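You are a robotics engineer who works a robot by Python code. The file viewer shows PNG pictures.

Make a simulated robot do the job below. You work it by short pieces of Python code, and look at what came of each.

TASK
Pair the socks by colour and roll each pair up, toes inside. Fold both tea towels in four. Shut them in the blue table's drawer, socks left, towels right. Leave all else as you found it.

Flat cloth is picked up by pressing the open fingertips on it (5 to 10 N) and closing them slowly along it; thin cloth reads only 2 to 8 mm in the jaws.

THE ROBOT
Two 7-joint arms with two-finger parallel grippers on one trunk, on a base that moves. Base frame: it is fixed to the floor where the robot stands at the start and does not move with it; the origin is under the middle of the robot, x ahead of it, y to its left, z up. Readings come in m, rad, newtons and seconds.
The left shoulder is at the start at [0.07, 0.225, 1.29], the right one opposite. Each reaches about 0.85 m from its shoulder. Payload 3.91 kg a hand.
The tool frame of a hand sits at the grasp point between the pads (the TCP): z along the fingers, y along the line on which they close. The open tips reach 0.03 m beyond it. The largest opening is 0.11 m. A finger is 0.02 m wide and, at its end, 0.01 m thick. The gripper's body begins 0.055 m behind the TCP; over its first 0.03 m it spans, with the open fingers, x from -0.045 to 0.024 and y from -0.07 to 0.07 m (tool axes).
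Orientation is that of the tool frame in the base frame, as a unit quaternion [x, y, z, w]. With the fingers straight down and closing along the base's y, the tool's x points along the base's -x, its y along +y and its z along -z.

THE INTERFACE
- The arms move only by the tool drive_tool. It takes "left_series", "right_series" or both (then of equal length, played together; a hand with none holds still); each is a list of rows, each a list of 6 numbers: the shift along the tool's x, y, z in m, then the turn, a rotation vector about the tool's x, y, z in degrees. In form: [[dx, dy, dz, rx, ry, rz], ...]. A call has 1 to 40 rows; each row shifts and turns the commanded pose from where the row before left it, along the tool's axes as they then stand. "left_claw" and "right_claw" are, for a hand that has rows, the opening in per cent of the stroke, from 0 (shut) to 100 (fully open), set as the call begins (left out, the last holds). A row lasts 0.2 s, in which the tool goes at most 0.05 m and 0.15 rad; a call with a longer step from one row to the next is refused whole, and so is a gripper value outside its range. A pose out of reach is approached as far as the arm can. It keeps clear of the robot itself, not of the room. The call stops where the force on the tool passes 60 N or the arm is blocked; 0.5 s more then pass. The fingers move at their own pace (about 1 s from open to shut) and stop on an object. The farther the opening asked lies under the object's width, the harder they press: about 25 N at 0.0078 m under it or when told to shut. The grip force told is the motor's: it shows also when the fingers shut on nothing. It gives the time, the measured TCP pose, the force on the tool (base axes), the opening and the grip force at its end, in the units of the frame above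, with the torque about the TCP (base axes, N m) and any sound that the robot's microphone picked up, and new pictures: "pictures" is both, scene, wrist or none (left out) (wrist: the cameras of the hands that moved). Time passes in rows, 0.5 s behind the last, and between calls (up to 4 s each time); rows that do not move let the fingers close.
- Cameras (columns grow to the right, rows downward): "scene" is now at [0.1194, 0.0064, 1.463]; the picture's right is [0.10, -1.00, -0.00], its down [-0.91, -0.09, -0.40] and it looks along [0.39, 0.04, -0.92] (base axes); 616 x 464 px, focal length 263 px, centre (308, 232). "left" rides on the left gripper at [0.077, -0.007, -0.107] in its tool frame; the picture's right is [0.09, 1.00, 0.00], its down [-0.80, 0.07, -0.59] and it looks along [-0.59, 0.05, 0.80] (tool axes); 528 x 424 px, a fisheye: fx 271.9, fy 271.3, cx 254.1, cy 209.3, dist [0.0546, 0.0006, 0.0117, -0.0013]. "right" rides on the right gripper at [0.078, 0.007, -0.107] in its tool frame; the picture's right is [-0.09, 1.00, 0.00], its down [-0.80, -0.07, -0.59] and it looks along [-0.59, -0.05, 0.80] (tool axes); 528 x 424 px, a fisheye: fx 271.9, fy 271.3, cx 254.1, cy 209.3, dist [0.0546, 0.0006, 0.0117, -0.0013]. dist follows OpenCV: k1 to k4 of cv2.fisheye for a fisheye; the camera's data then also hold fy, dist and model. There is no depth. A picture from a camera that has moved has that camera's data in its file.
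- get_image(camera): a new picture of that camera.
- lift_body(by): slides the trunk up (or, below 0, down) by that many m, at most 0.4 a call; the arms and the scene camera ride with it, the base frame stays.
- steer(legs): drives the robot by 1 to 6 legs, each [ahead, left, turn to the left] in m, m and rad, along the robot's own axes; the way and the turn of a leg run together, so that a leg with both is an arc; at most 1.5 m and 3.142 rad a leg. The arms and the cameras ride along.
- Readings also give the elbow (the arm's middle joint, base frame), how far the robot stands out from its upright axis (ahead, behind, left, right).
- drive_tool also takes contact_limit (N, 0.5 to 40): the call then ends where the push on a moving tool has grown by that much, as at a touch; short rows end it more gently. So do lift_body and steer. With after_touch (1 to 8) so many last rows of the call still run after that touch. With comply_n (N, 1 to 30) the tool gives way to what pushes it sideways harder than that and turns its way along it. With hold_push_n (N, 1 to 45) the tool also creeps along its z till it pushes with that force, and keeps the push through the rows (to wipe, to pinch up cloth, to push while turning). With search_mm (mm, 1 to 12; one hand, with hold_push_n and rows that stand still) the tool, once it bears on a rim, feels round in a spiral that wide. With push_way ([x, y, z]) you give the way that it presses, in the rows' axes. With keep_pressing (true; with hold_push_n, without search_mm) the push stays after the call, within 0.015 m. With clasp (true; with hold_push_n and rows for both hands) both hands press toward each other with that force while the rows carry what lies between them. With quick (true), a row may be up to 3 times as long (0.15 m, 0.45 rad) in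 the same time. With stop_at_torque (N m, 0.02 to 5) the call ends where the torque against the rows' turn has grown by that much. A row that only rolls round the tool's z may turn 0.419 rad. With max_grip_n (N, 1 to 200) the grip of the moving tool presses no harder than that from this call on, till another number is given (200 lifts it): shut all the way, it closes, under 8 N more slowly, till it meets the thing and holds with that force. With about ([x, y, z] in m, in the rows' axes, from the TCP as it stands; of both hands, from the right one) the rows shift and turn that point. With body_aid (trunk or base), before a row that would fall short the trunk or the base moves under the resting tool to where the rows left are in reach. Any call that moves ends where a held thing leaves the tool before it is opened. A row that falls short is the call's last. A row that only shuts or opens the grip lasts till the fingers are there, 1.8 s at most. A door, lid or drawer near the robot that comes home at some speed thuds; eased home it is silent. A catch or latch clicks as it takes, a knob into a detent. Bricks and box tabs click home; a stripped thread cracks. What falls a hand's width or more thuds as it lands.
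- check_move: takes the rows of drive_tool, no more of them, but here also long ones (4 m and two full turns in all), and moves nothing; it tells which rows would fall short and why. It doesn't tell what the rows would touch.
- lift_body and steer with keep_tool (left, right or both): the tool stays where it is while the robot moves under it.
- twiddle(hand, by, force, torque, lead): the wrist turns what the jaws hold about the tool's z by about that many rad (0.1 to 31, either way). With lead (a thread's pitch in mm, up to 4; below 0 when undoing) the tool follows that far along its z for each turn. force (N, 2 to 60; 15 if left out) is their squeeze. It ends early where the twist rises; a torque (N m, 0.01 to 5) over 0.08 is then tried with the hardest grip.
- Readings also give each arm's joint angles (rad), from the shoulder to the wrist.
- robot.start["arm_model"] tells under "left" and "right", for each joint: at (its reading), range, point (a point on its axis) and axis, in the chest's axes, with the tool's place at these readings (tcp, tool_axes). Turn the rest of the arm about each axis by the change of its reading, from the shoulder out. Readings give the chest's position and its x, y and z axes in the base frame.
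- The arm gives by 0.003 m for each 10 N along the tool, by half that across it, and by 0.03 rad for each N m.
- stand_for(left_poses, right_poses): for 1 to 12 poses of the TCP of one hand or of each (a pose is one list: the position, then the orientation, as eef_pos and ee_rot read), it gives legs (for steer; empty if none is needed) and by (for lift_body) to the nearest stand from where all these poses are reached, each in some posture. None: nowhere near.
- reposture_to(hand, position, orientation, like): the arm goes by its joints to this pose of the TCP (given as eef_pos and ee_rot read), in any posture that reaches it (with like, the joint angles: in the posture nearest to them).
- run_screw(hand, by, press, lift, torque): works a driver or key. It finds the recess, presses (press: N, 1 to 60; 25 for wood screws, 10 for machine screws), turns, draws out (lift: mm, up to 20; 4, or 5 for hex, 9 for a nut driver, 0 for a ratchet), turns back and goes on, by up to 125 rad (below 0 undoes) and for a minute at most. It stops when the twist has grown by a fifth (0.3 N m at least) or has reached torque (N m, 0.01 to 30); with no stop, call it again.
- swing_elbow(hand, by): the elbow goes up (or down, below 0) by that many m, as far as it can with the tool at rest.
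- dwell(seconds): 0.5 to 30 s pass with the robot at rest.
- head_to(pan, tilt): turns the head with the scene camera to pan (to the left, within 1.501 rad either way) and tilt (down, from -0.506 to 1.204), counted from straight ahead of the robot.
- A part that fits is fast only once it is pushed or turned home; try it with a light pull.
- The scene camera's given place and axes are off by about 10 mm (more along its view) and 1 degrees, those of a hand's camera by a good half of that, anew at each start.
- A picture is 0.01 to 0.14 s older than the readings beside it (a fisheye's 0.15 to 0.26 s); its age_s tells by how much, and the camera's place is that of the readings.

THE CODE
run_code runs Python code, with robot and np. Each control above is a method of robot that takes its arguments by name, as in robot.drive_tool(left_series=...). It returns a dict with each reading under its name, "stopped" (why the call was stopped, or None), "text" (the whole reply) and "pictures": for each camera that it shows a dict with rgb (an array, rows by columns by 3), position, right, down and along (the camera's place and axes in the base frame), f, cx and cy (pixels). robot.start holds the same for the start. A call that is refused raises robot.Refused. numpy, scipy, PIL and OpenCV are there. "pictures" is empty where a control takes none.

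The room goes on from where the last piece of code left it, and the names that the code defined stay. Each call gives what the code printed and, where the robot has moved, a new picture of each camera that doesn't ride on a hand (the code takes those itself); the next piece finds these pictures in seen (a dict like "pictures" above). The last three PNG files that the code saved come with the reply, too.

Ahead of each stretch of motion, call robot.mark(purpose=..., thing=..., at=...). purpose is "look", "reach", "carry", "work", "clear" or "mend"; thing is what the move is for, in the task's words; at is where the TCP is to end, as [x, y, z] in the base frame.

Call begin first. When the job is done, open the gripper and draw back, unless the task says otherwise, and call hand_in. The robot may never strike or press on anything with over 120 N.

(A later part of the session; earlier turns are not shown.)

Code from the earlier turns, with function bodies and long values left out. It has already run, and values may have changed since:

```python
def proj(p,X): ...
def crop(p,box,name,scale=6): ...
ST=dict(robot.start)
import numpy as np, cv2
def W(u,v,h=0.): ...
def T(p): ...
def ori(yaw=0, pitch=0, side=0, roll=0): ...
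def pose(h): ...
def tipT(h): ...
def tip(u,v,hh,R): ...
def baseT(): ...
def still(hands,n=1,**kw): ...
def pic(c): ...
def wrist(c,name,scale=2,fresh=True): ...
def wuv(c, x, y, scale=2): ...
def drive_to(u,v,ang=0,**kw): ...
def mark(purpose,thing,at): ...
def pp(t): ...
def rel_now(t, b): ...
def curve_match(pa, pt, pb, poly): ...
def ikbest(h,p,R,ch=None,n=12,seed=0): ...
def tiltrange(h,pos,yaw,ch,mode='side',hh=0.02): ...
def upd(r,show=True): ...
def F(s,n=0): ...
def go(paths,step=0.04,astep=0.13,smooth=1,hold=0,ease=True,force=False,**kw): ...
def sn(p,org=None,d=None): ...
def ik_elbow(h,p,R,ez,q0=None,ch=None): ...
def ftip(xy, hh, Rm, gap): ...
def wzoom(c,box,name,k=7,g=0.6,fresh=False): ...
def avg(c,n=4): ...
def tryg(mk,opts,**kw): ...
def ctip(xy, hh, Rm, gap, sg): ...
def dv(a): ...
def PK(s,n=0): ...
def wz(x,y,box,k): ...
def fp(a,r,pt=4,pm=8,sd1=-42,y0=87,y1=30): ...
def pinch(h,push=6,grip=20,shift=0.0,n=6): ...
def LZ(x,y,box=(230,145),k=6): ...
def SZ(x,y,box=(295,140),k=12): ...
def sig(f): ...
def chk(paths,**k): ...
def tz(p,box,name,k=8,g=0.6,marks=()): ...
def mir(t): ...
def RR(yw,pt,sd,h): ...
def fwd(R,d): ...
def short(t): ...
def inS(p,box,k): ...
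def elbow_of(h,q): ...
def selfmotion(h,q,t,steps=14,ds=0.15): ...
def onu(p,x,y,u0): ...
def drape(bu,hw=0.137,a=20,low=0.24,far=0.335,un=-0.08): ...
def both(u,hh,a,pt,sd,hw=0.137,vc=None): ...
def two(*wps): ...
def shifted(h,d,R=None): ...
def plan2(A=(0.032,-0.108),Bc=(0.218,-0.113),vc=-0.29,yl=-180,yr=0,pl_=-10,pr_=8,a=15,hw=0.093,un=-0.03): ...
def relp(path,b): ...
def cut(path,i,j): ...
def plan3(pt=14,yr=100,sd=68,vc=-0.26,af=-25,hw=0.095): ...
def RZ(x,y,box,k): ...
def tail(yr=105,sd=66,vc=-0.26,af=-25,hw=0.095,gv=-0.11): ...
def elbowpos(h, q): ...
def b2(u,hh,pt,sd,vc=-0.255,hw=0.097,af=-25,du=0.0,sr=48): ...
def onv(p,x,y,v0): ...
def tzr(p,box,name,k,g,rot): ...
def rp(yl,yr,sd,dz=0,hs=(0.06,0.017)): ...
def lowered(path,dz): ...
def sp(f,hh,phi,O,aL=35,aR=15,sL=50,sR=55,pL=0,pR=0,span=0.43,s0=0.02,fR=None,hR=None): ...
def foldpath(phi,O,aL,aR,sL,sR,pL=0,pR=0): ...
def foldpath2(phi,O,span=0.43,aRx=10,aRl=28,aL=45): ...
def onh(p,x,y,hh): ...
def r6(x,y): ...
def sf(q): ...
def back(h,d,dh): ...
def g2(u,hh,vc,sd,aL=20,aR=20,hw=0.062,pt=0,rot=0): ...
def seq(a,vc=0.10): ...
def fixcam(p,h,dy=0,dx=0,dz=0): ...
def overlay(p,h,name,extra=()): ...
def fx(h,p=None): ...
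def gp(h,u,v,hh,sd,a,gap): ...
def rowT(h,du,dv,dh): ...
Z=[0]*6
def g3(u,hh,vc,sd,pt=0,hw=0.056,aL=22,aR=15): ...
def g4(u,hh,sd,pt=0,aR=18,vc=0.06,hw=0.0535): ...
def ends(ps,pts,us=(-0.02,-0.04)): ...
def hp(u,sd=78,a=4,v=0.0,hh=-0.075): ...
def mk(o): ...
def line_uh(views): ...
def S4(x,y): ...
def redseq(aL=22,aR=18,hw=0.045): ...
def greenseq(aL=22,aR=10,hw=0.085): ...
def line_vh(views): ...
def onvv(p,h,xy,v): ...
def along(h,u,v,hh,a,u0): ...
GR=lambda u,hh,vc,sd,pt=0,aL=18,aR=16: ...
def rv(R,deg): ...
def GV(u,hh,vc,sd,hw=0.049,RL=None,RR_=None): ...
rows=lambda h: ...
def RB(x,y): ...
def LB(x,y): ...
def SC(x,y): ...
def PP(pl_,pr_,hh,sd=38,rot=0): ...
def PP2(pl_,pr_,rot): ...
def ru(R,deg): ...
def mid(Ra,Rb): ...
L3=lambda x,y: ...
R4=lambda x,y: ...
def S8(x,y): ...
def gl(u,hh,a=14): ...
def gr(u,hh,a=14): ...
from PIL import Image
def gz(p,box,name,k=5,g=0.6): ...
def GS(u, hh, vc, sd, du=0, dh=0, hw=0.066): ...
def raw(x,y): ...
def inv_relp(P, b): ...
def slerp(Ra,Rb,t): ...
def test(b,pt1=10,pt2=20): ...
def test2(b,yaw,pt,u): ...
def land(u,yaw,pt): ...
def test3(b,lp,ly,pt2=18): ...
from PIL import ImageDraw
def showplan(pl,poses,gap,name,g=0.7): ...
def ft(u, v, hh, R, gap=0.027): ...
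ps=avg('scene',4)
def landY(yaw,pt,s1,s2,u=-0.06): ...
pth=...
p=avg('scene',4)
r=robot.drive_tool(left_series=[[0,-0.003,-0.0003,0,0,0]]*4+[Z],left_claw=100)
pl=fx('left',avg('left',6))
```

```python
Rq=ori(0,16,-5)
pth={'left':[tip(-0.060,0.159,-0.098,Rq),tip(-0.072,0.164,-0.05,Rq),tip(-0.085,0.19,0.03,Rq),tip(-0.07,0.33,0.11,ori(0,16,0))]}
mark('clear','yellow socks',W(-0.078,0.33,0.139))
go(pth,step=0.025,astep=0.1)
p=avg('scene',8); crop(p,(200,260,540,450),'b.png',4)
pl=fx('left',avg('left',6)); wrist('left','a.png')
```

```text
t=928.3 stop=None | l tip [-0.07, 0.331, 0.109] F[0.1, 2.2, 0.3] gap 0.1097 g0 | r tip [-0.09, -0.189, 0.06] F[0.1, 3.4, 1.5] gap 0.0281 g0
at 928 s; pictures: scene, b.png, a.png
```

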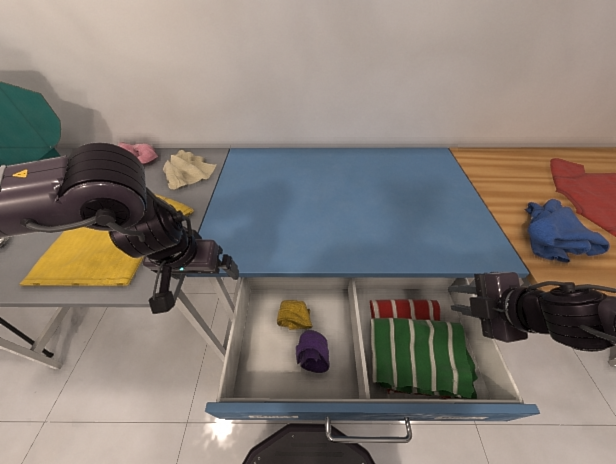

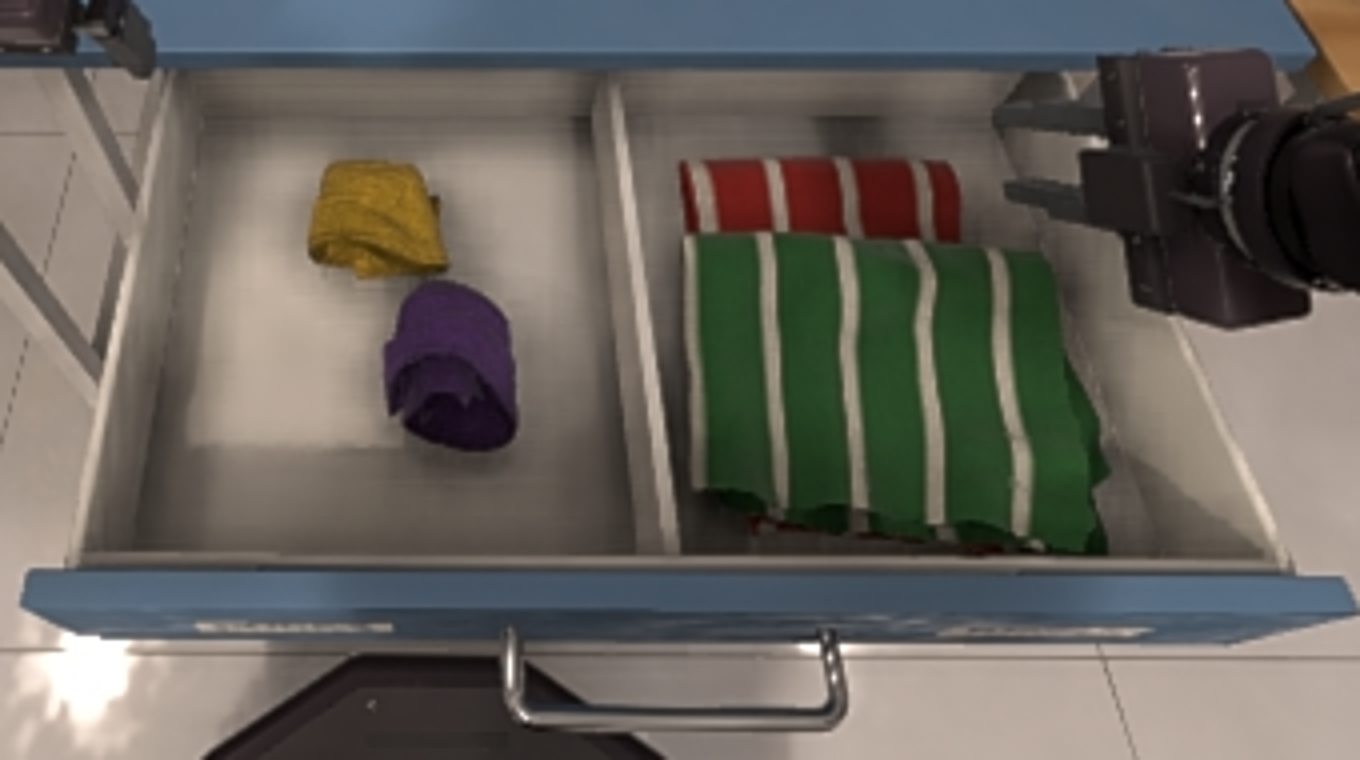

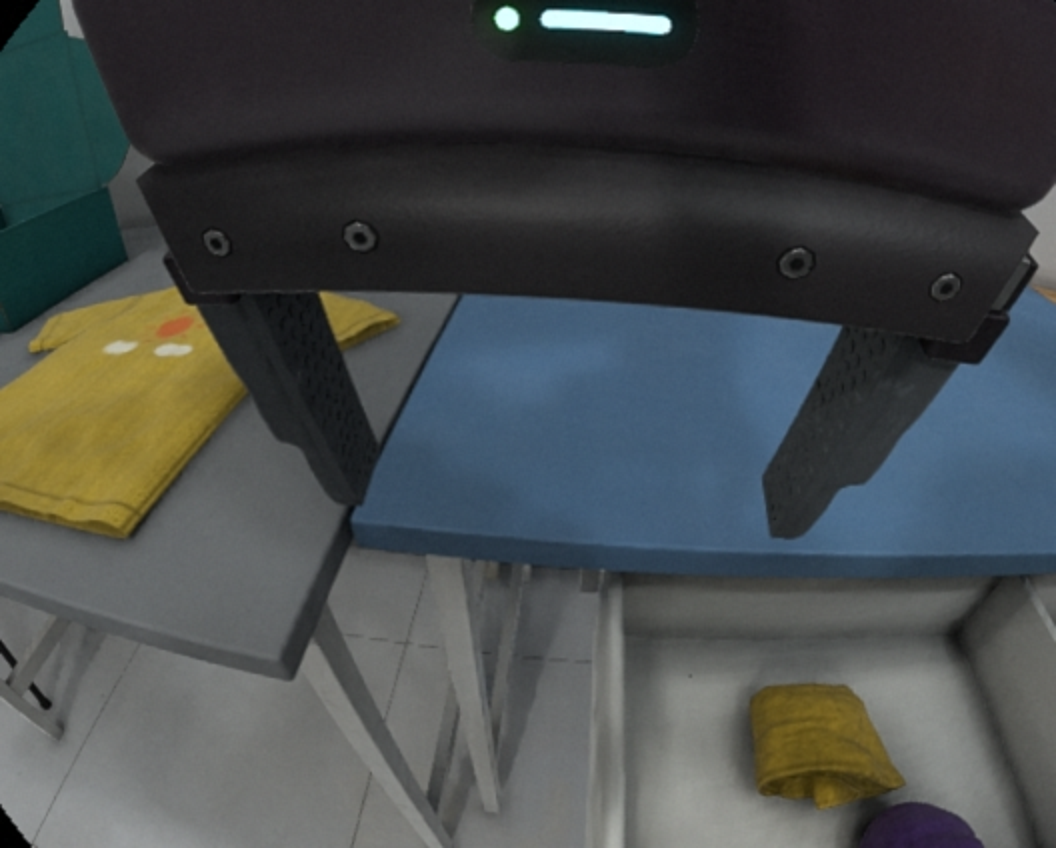

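```python
pr=fx('right',avg('right',6)); gz(pr,(0,120,400,424),'a.png',k=3,g=0.7)
ps=avg('scene',8); crop(ps,(350,285,520,420),'b.png',7)
```

```text
at 928 s; pictures: a.png, b.png
```

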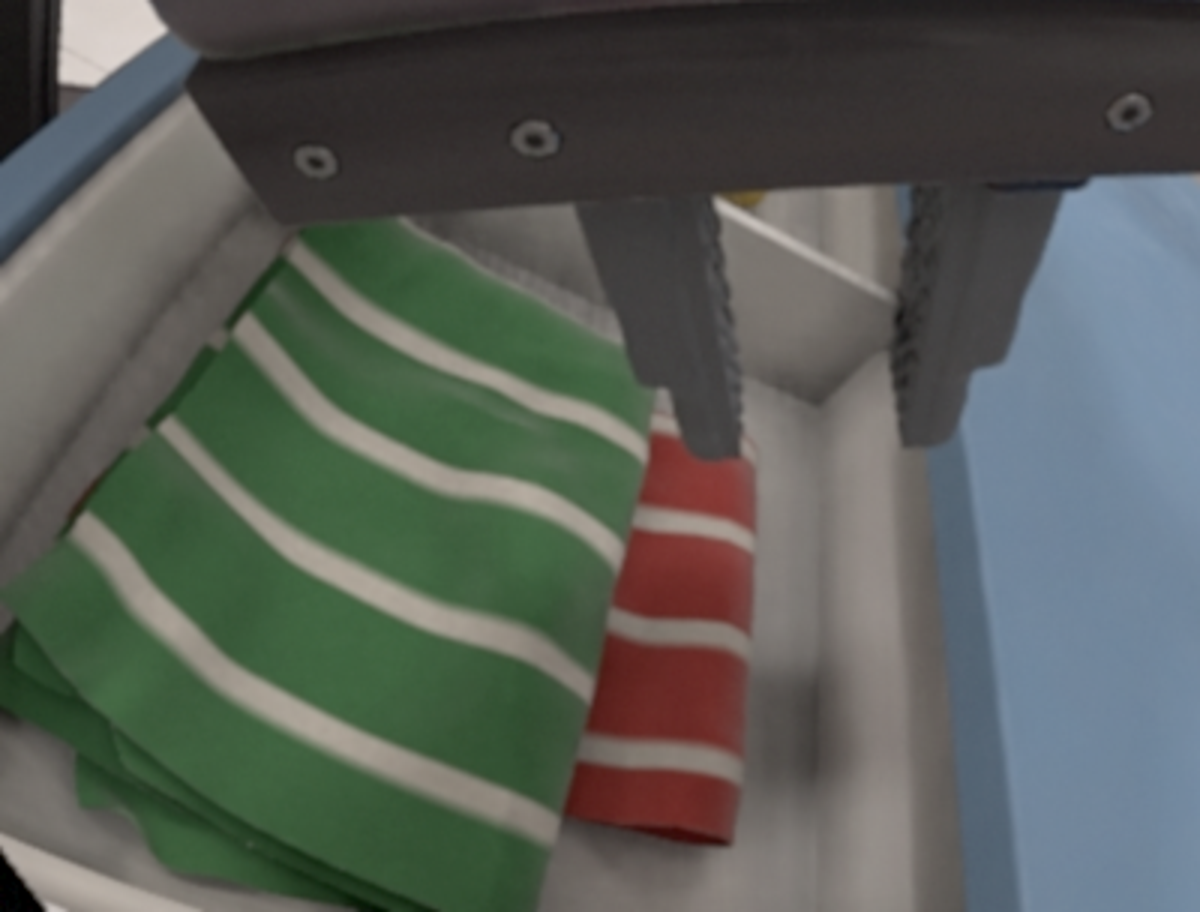

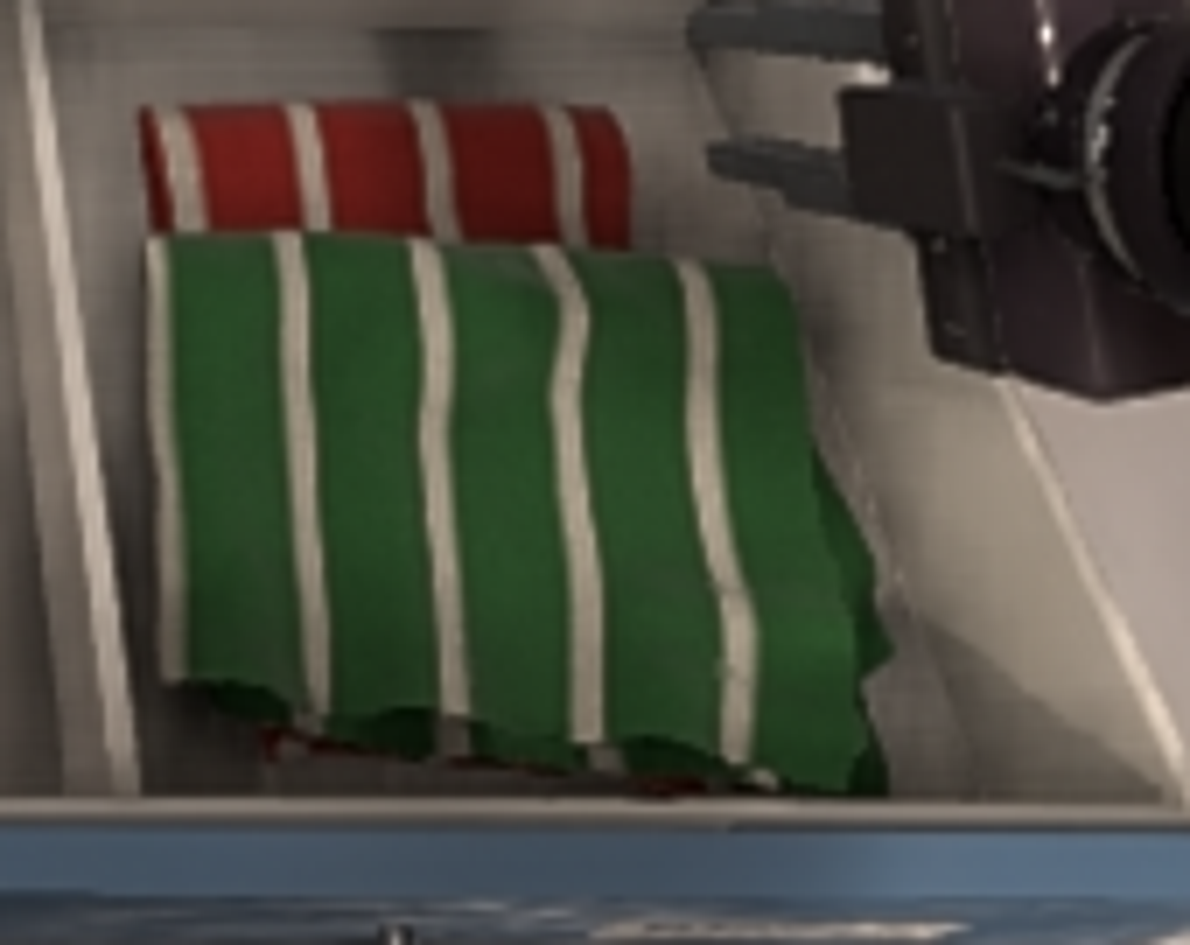

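```python
q=hp(-0.326,hh=-0.076); print(type(q))
if isinstance(q,dict): q=q['right']
print(T(q[0]),T(q[0]+q[1][:,2]*0.03),np.round(q[1],2))
def HP(u,sd=78,v=0.0,hh=-0.076):
    q=hp(u,sd=sd,a=4,v=v,hh=hh)
    return q['right'] if isinstance(q,dict) else q
for b in [(-0.75,0.10,0),(-0.75,0.12,0),(-0.72,0.12,0)]:
    for sd in (78,65,55):
        cur=inv_relp(pose('right'),b)
        g=HP(-0.326,sd); pre=(g[0]-g[1][:,2]*0.05,g[1])
        m1=(W(-0.385,-0.11,0.04),slerp(cur[1],g[1],0.55))
        seq=[m1,pre,g,HP(-0.2,sd),HP(-0.015,sd)]
        print(b,sd,chk(relp({'right':seq},b),step=0.035,astep=0.13)[:150])
```

```text
<class 'tuple'>
[-0.3377 -0.0008 -0.0735] [-0.3084  0.0012 -0.0797] [[ 0.42 -0.19  0.89]
 [-0.91 -0.09  0.41]
 [ 0.   -0.98 -0.21]]
(-0.75, 0.1, 0) 78 every row is in reach
(-0.75, 0.1, 0) 65 every row is in reach
(-0.75, 0.1, 0) 55 every row is in reach
(-0.75, 0.12, 0) 78 every row is in reach
(-0.75, 0.12, 0) 65 every row is in reach
(-0.75, 0.12, 0) 55 every row is in reach
(-0.72, 0.12, 0) 78 every row is in reach
(-0.72, 0.12, 0) 65 every row is in reach
(-0.72, 0.12, 0) 55 every row is in reach
at 928 s; pictures: scene
```

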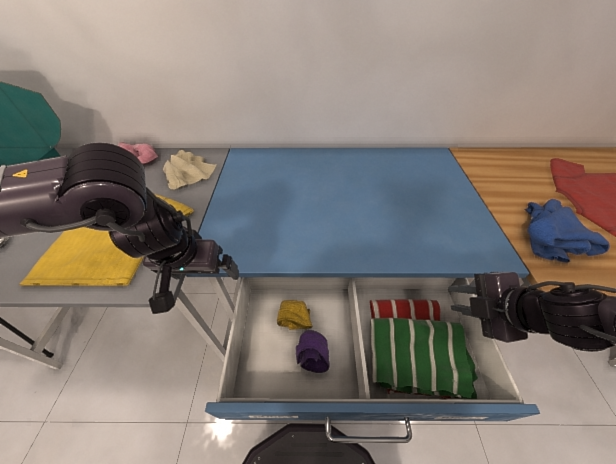

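```python
g=HP(-0.326,75)
mark('reach','drawer handle',g[0])
drive_to(-0.74,0.118,0)
cur=pose('right'); pre=(g[0]-g[1][:,2]*0.05,g[1])
m1=(W(-0.39,-0.11,0.035),slerp(cur[1],g[1],0.55))
go({'right':[m1,pre]},step=0.035,astep=0.13,right_claw=36)
pr=fx('right',avg('right',4))
def showpts(p,pts,name):
    im=Image.fromarray(p['rgb'][::-1,::-1].astype(np.uint8)).resize((1056,848),Image.BICUBIC); d=ImageDraw.Draw(im)
    for q in pts:
        uv=proj(p,q); x,y=(527.5-uv[0])*2,(423.5-uv[1])*2
        d.ellipse([x-4,y-4,x+4,y+4],outline=(255,255,0),width=2)
    im.save(name)
showpts(pr,[W(-0.326,v,-0.076) for v in (-0.05,-0.025,0,0.025,0.05)],'a.png')
```

```text
t=930.6 stop=None | l tip [-0.296, 0.33, 0.11] F[0.3, 3.9, -0.2] gap 0.1097 g0 | r tip [-0.318, -0.19, 0.059] F[0.3, 3.0, 2.0] gap 0.0281 g0
base [-0.7357  0.1223  0.0421]
t=933.4 stop=None | l tip [-0.297, 0.331, 0.11] F[0.3, 2.5, 0.1] gap 0.1097 g0 | r tip [-0.356, -0.003, -0.068] F[1.9, 3.1, 4.8] gap 0.0390 g0
at 933 s; pictures: scene, a.png
```

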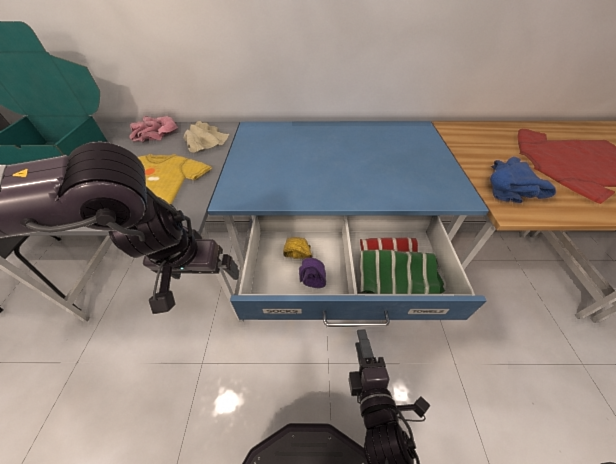

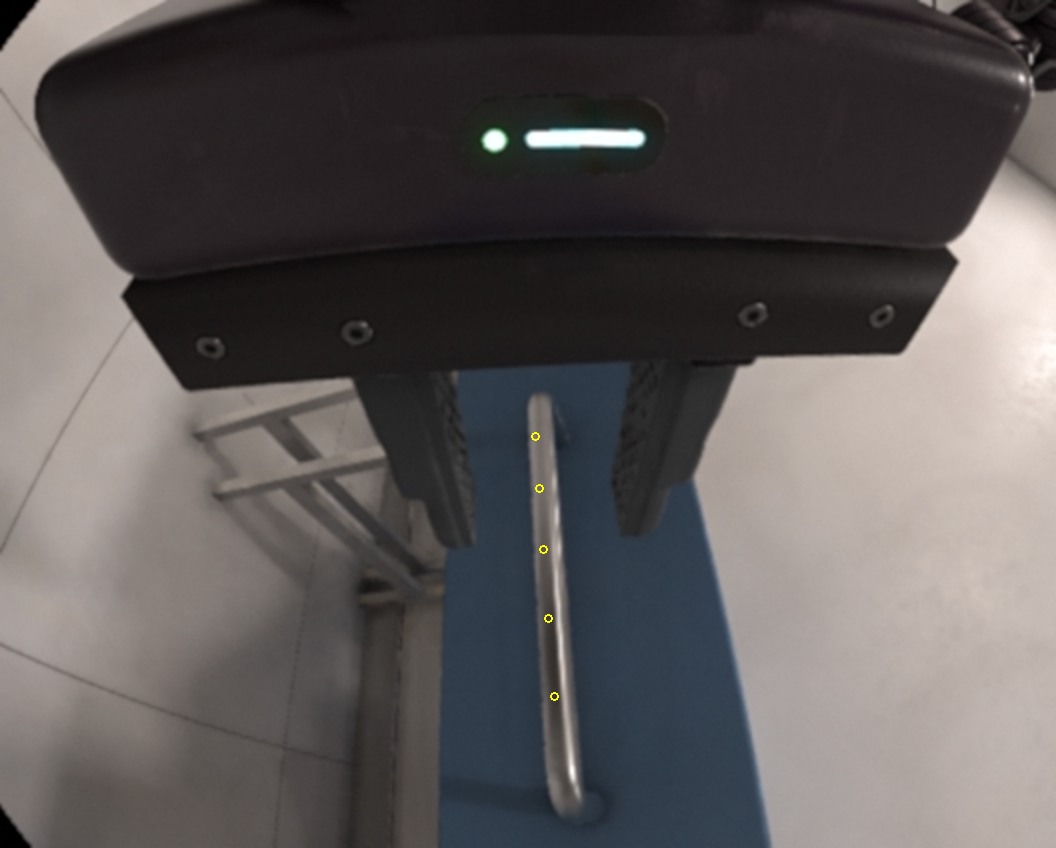

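```python
g=HP(-0.327,75,hh=-0.0745)
go({'right':[g]},step=0.018,astep=0.1)
r=robot.drive_tool(right_series=[Z]*4,right_claw=0,max_grip_n=30); upd(r)
wrist('right','a.png')
```

```text
t=934.6 stop=None | l tip [-0.297, 0.331, 0.11] F[0.2, 2.6, 0.1] gap 0.1097 g0 | r tip [-0.31, 0.001, -0.08] F[0.5, 3.9, 3.6] gap 0.0390 g0
t=936.2 stop=None | l tip [-0.297, 0.331, 0.11] F[0.3, 2.5, 0.1] gap 0.1097 g0 | r tip [-0.31, 0.002, -0.078] F[0.9, 3.7, 6.1] gap 0.0099 g25
    {'left_mean force': [-0.65, 2.47, 0.09], 'right_mean force': [-0.6, 3.66, 5.01]}
at 936 s; pictures: scene, a.png
```

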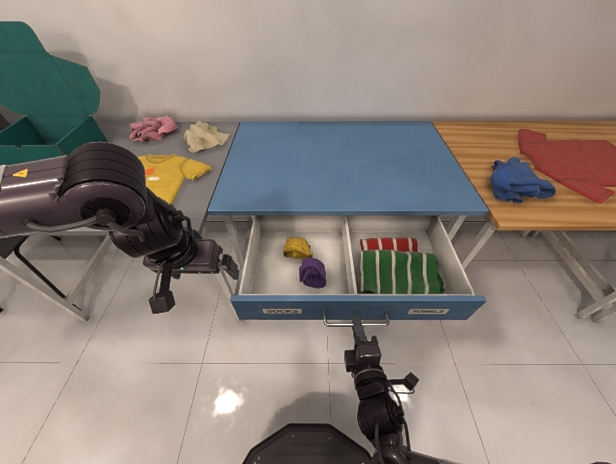

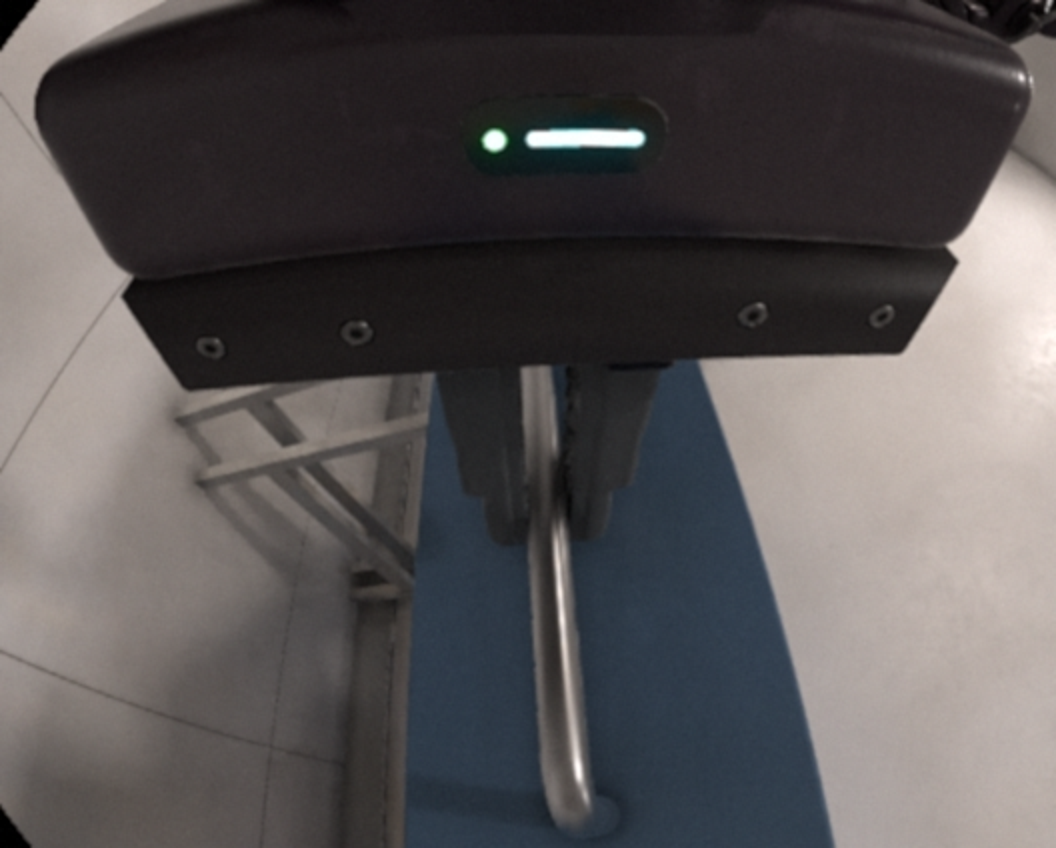

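```python
mark('work','drawer',W(-0.034,0,-0.072))
prof=np.array([0.003,0.006,0.009,0.012]+[0.015]*15+[0.011,0.008,0.005,0.003]); print(prof.sum())
rows=[rowT('right',s,0,0) for s in prof]
c=robot.check_move(right_series=rows); print(c['text'][:200])
if 'every' in c['text']:
    r=robot.drive_tool(right_series=rows,comply_n=10); upd(r)
    print([l for l in r['text'].split('\n') if 'sound' in l or 'heard' in l or 'stop' in l])
wrist('right','a.png')
```

```text
0.28200000000000003
every row is in reach
t=941.1 stop=None | l tip [-0.298, 0.331, 0.11] F[0.2, 2.2, 0.5] gap 0.1097 g0 | r tip [-0.034, 0.003, -0.078] F[-16.7, 0.0, 12.0] gap 0.0099 g25
[]
at 941 s; pictures: scene, a.png
```

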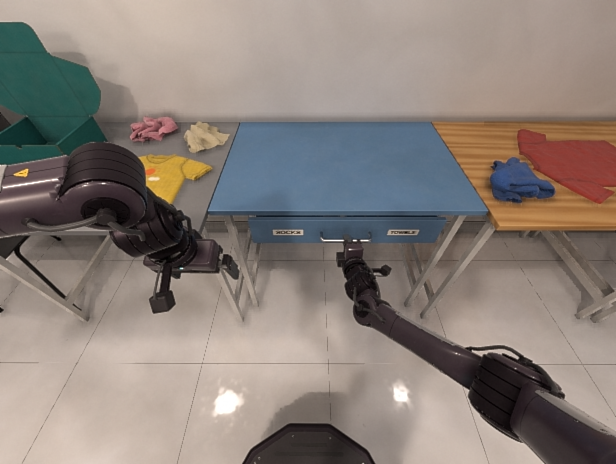

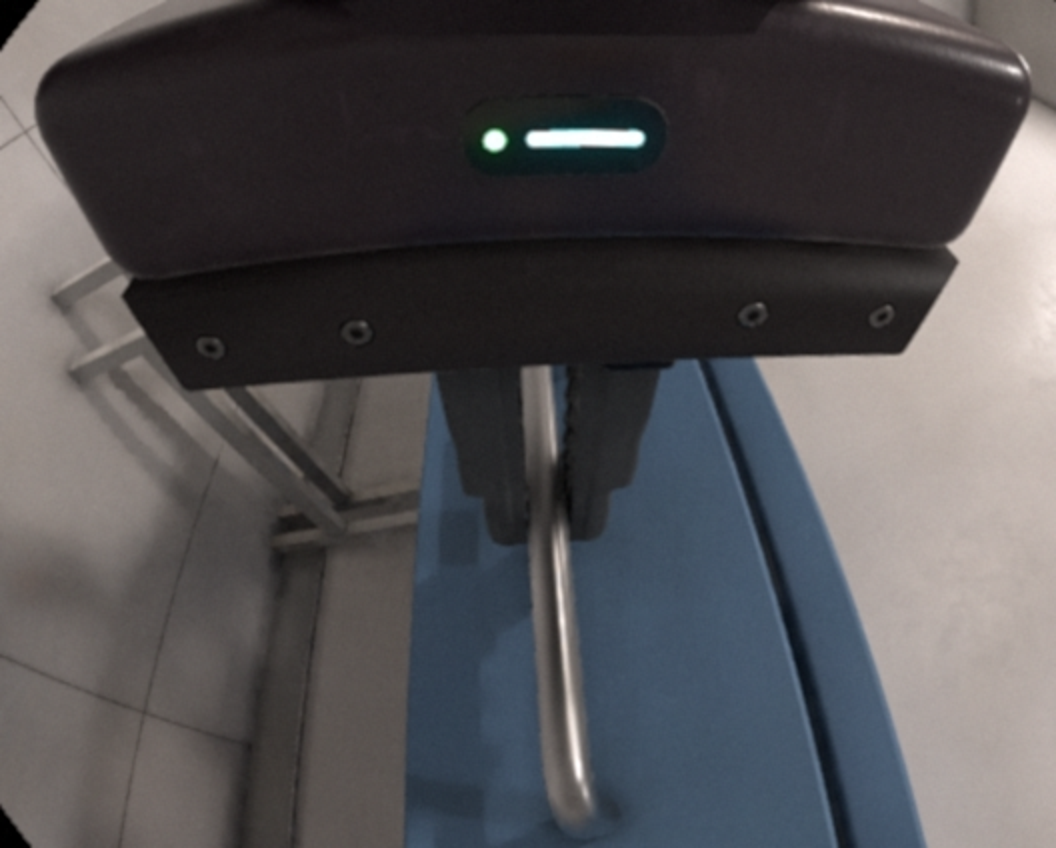

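```python
rows=[rowT('right',0.003,0,0.0005)]*4+[rowT('right',0.003,0,0)]*9
r=robot.drive_tool(right_series=rows,contact_limit=12); upd(r)
print(r['text'][:260]); print([l for l in r['text'].split('\n') if 'sound' in l or 'heard' in l or 'click' in l or 'thud' in l])
wrist('right','a.png')
```

```text
t=944.1 stop=stopped in row 13 (right hand): the force on the tool changed by as much as was asked; the commanded pose now lies on the row's line, as far along as the tool got | l tip [-0.297, 0.331, 0.11] F[0.0, 1.4, 0.6] gap 0.1097 g0 | r tip [-0.005, 0.004, -0.079] F[0.1, 2.0, 5.6] gap 0.0099 g25
    {'heard': 'thud', 'stopped in row 13 (right hand)': "the force on the tool changed by as much as was asked; the commanded pose now lies on the row's line, as far along as the tool got"}
time_s: 944.1
left_eef_pos: [0.0647, 0.2577, 0.8888]
left_ee_rot: [-0.18, 0.974, 0.022, 0.137]
left_force: [-0.5, 1.3, 0.6]
left_wrist_torque: [-0.19, 0.03, -0.05]
left_finger_gap: 0.1097
left_grasp_force: 0.1
left_joint angles: [1.859, 1.016, -1.874, 2.208, -
['heard: thud']
at 944 s; pictures: scene, a.png
```

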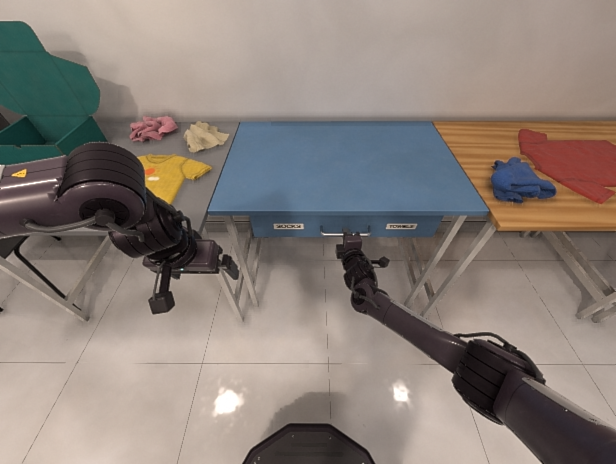

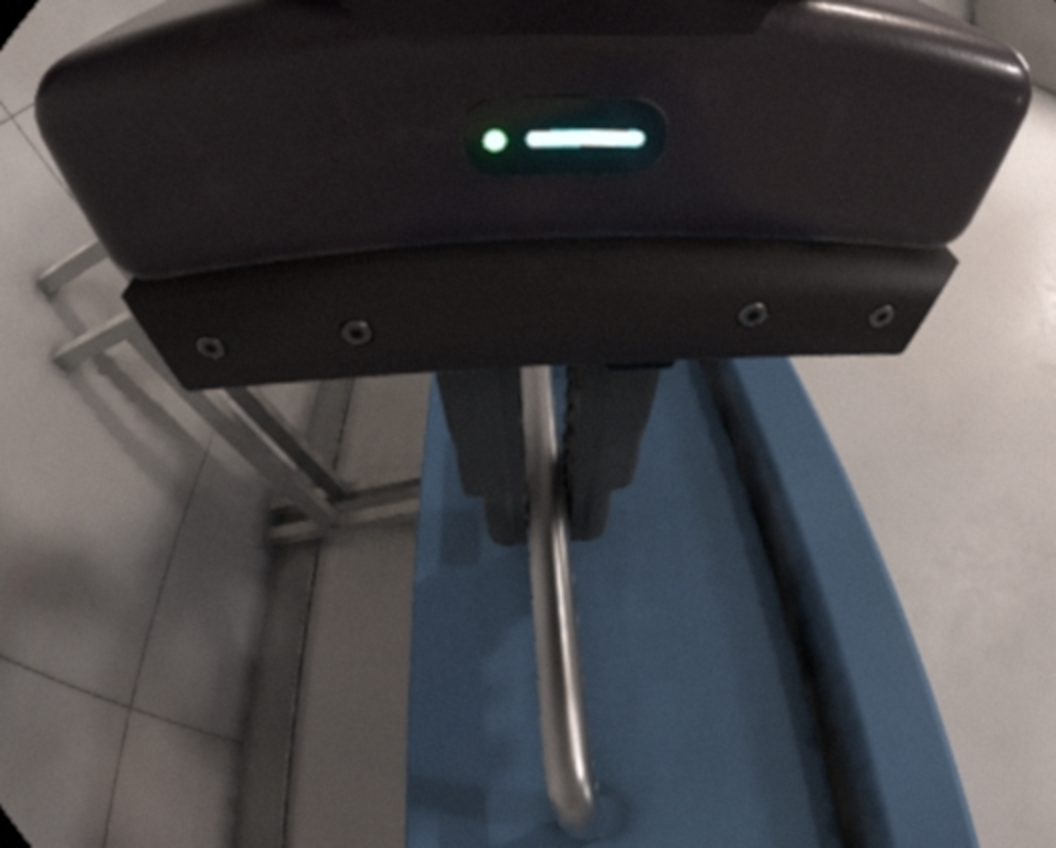

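```python
cur=pose('right')
end=(W(-0.26,-0.12,-0.02),cur[1])
mark('clear','drawer handle',end[0])
r=robot.drive_tool(right_series=[Z]*3+[[0,0,-0.008,0,0,0],[0,0,-0.018,0,0,0],[0,0,-0.025,0,0,0]],right_claw=45); upd(r)
go({'right':[end]},step=0.035,astep=0.13,right_claw=100)
ps=avg('scene',8); crop(ps,(190,190,510,350),'b.png',4)
wrist('right','a.png')
```

```text
t=946.4 stop=None | l tip [-0.297, 0.331, 0.11] F[-0.2, 1.4, 0.5] gap 0.1097 g0 | r tip [-0.054, -0.001, -0.065] F[0.3, 3.2, 2.7] gap 0.0499 g0
t=948.4 stop=None | l tip [-0.297, 0.33, 0.11] F[-0.9, 2.3, 0.8] gap 0.1097 g0 | r tip [-0.231, -0.119, -0.028] F[1.8, 3.3, 2.6] gap 0.1100 g0
at 948 s; pictures: scene, b.png, a.png
```

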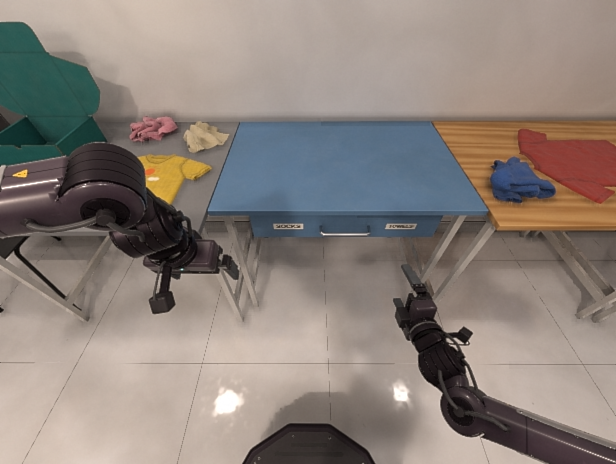

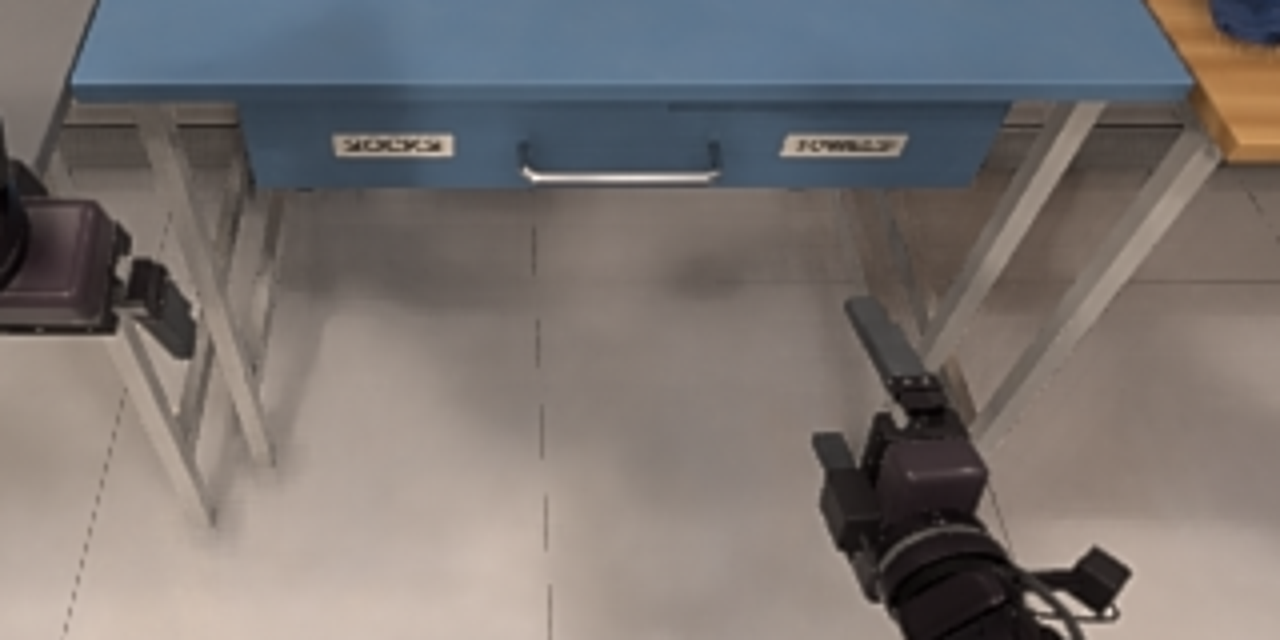

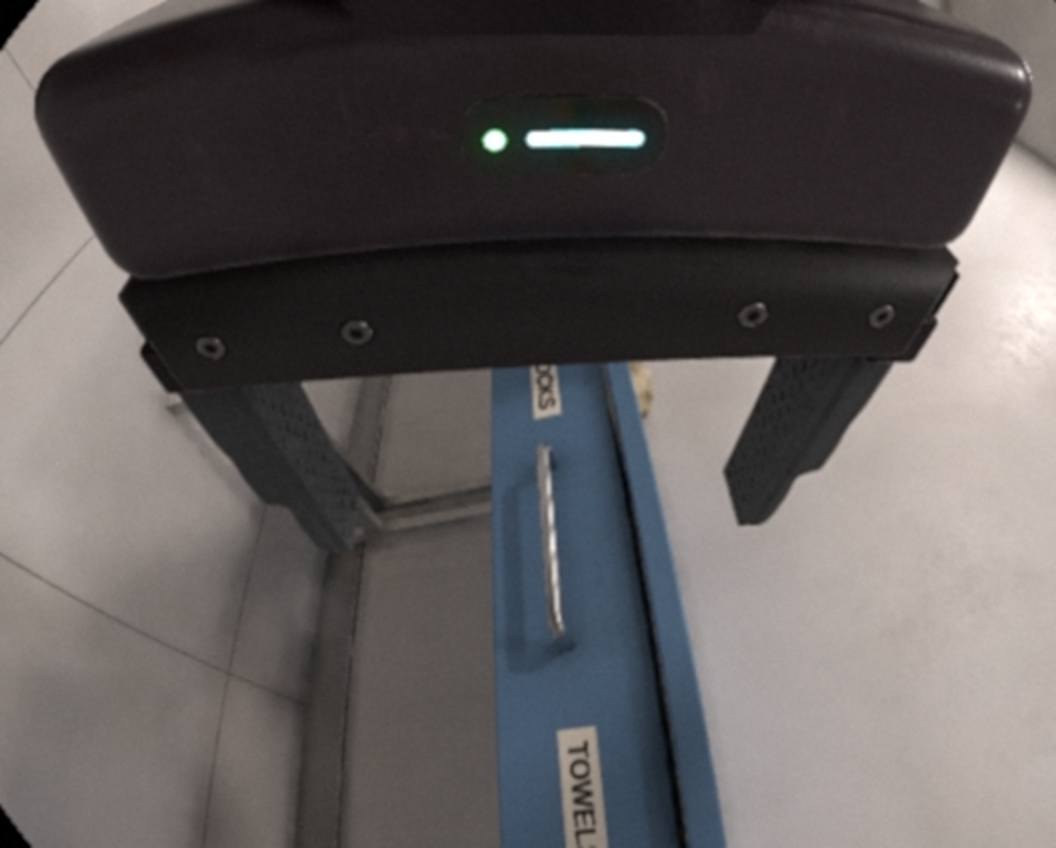

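```python
pr=fx('right',avg('right',4))
showpts(pr,[W(-0.022,v,-0.0745) for v in (-0.07,-0.035,0,0.035,0.07)],'c.png')
import cv2
def rect(p,hh=0.012):
    us=np.arange(0.7,-0.2,-0.002); vs=np.arange(1.3,-1.3,-0.002)
    o=W(0,0,hh); eu=W(1,0,hh)-o; ev=W(0,1,hh)-o
    X=o+us[:,None,None]*eu+vs[None,:,None]*ev-np.array(p['position'])
    z=X@np.array(p['along']); x=X@np.array(p['right'])/z*p['f']+p['cx']; y=X@np.array(p['down'])/z*p['f']+p['cy']
    return cv2.remap(np.ascontiguousarray(p['rgb']).astype(np.uint8),x.astype(np.float32),y.astype(np.float32),cv2.INTER_LINEAR)
p0=robot.start['pictures'].get('scene')
if p0 is not None:
    Image.fromarray(np.vstack([rect(p0),rect(ps)])).save('a.png')
else: print(robot.start['pictures'].keys())
```

```text
at 948 s; pictures: c.png, a.png
```

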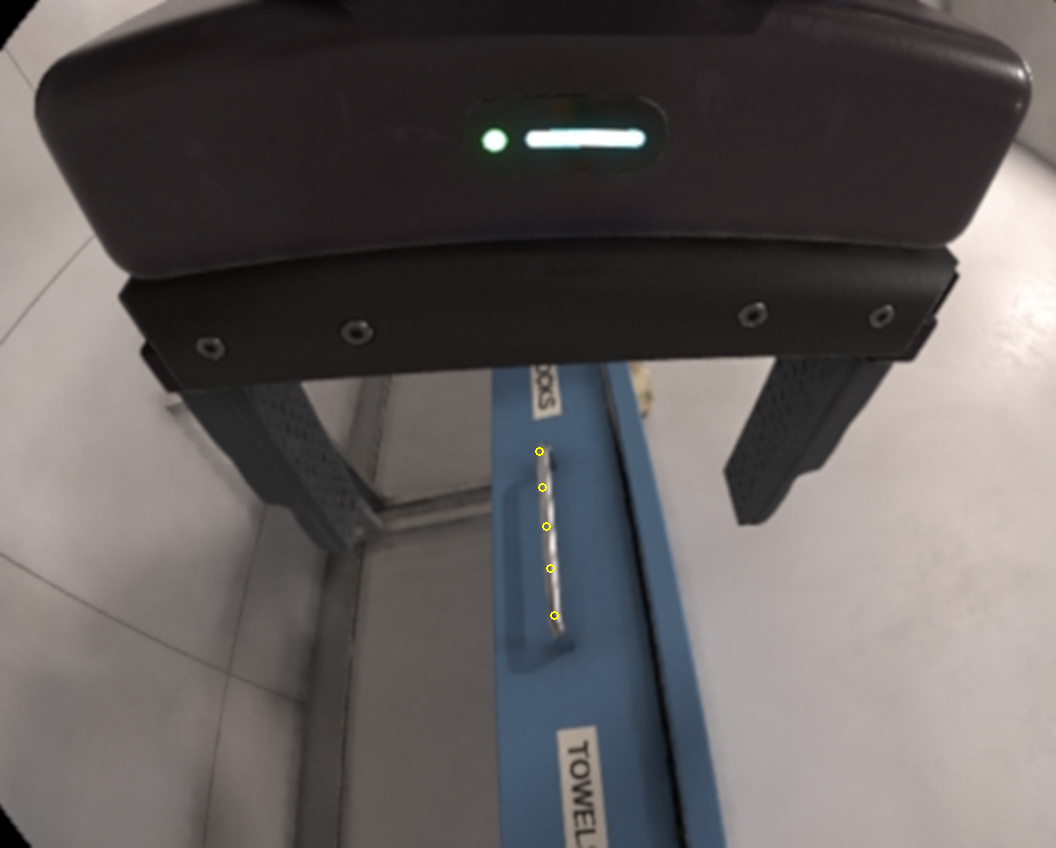

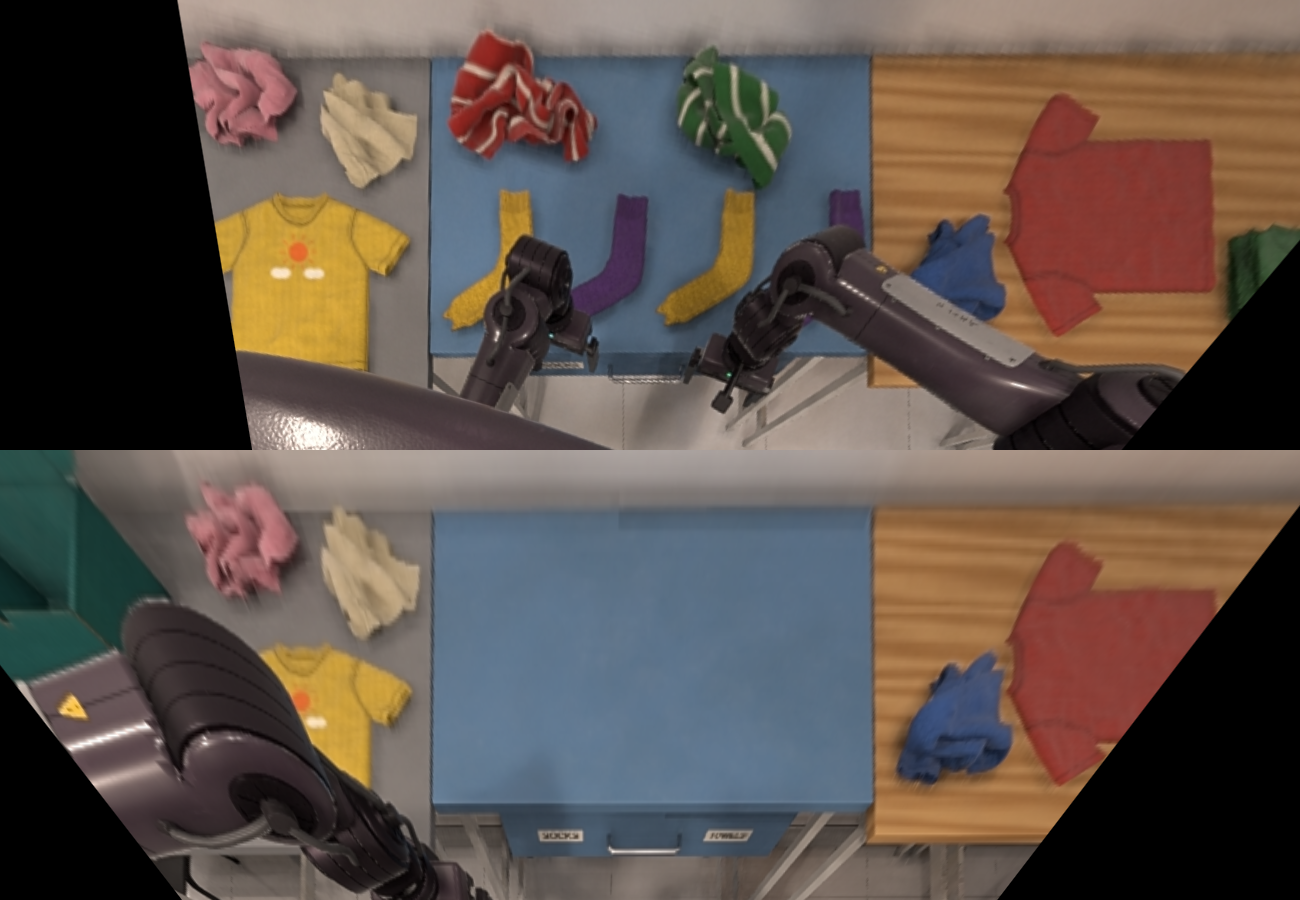

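Request:
hand_in()

```text
Handed in.
```

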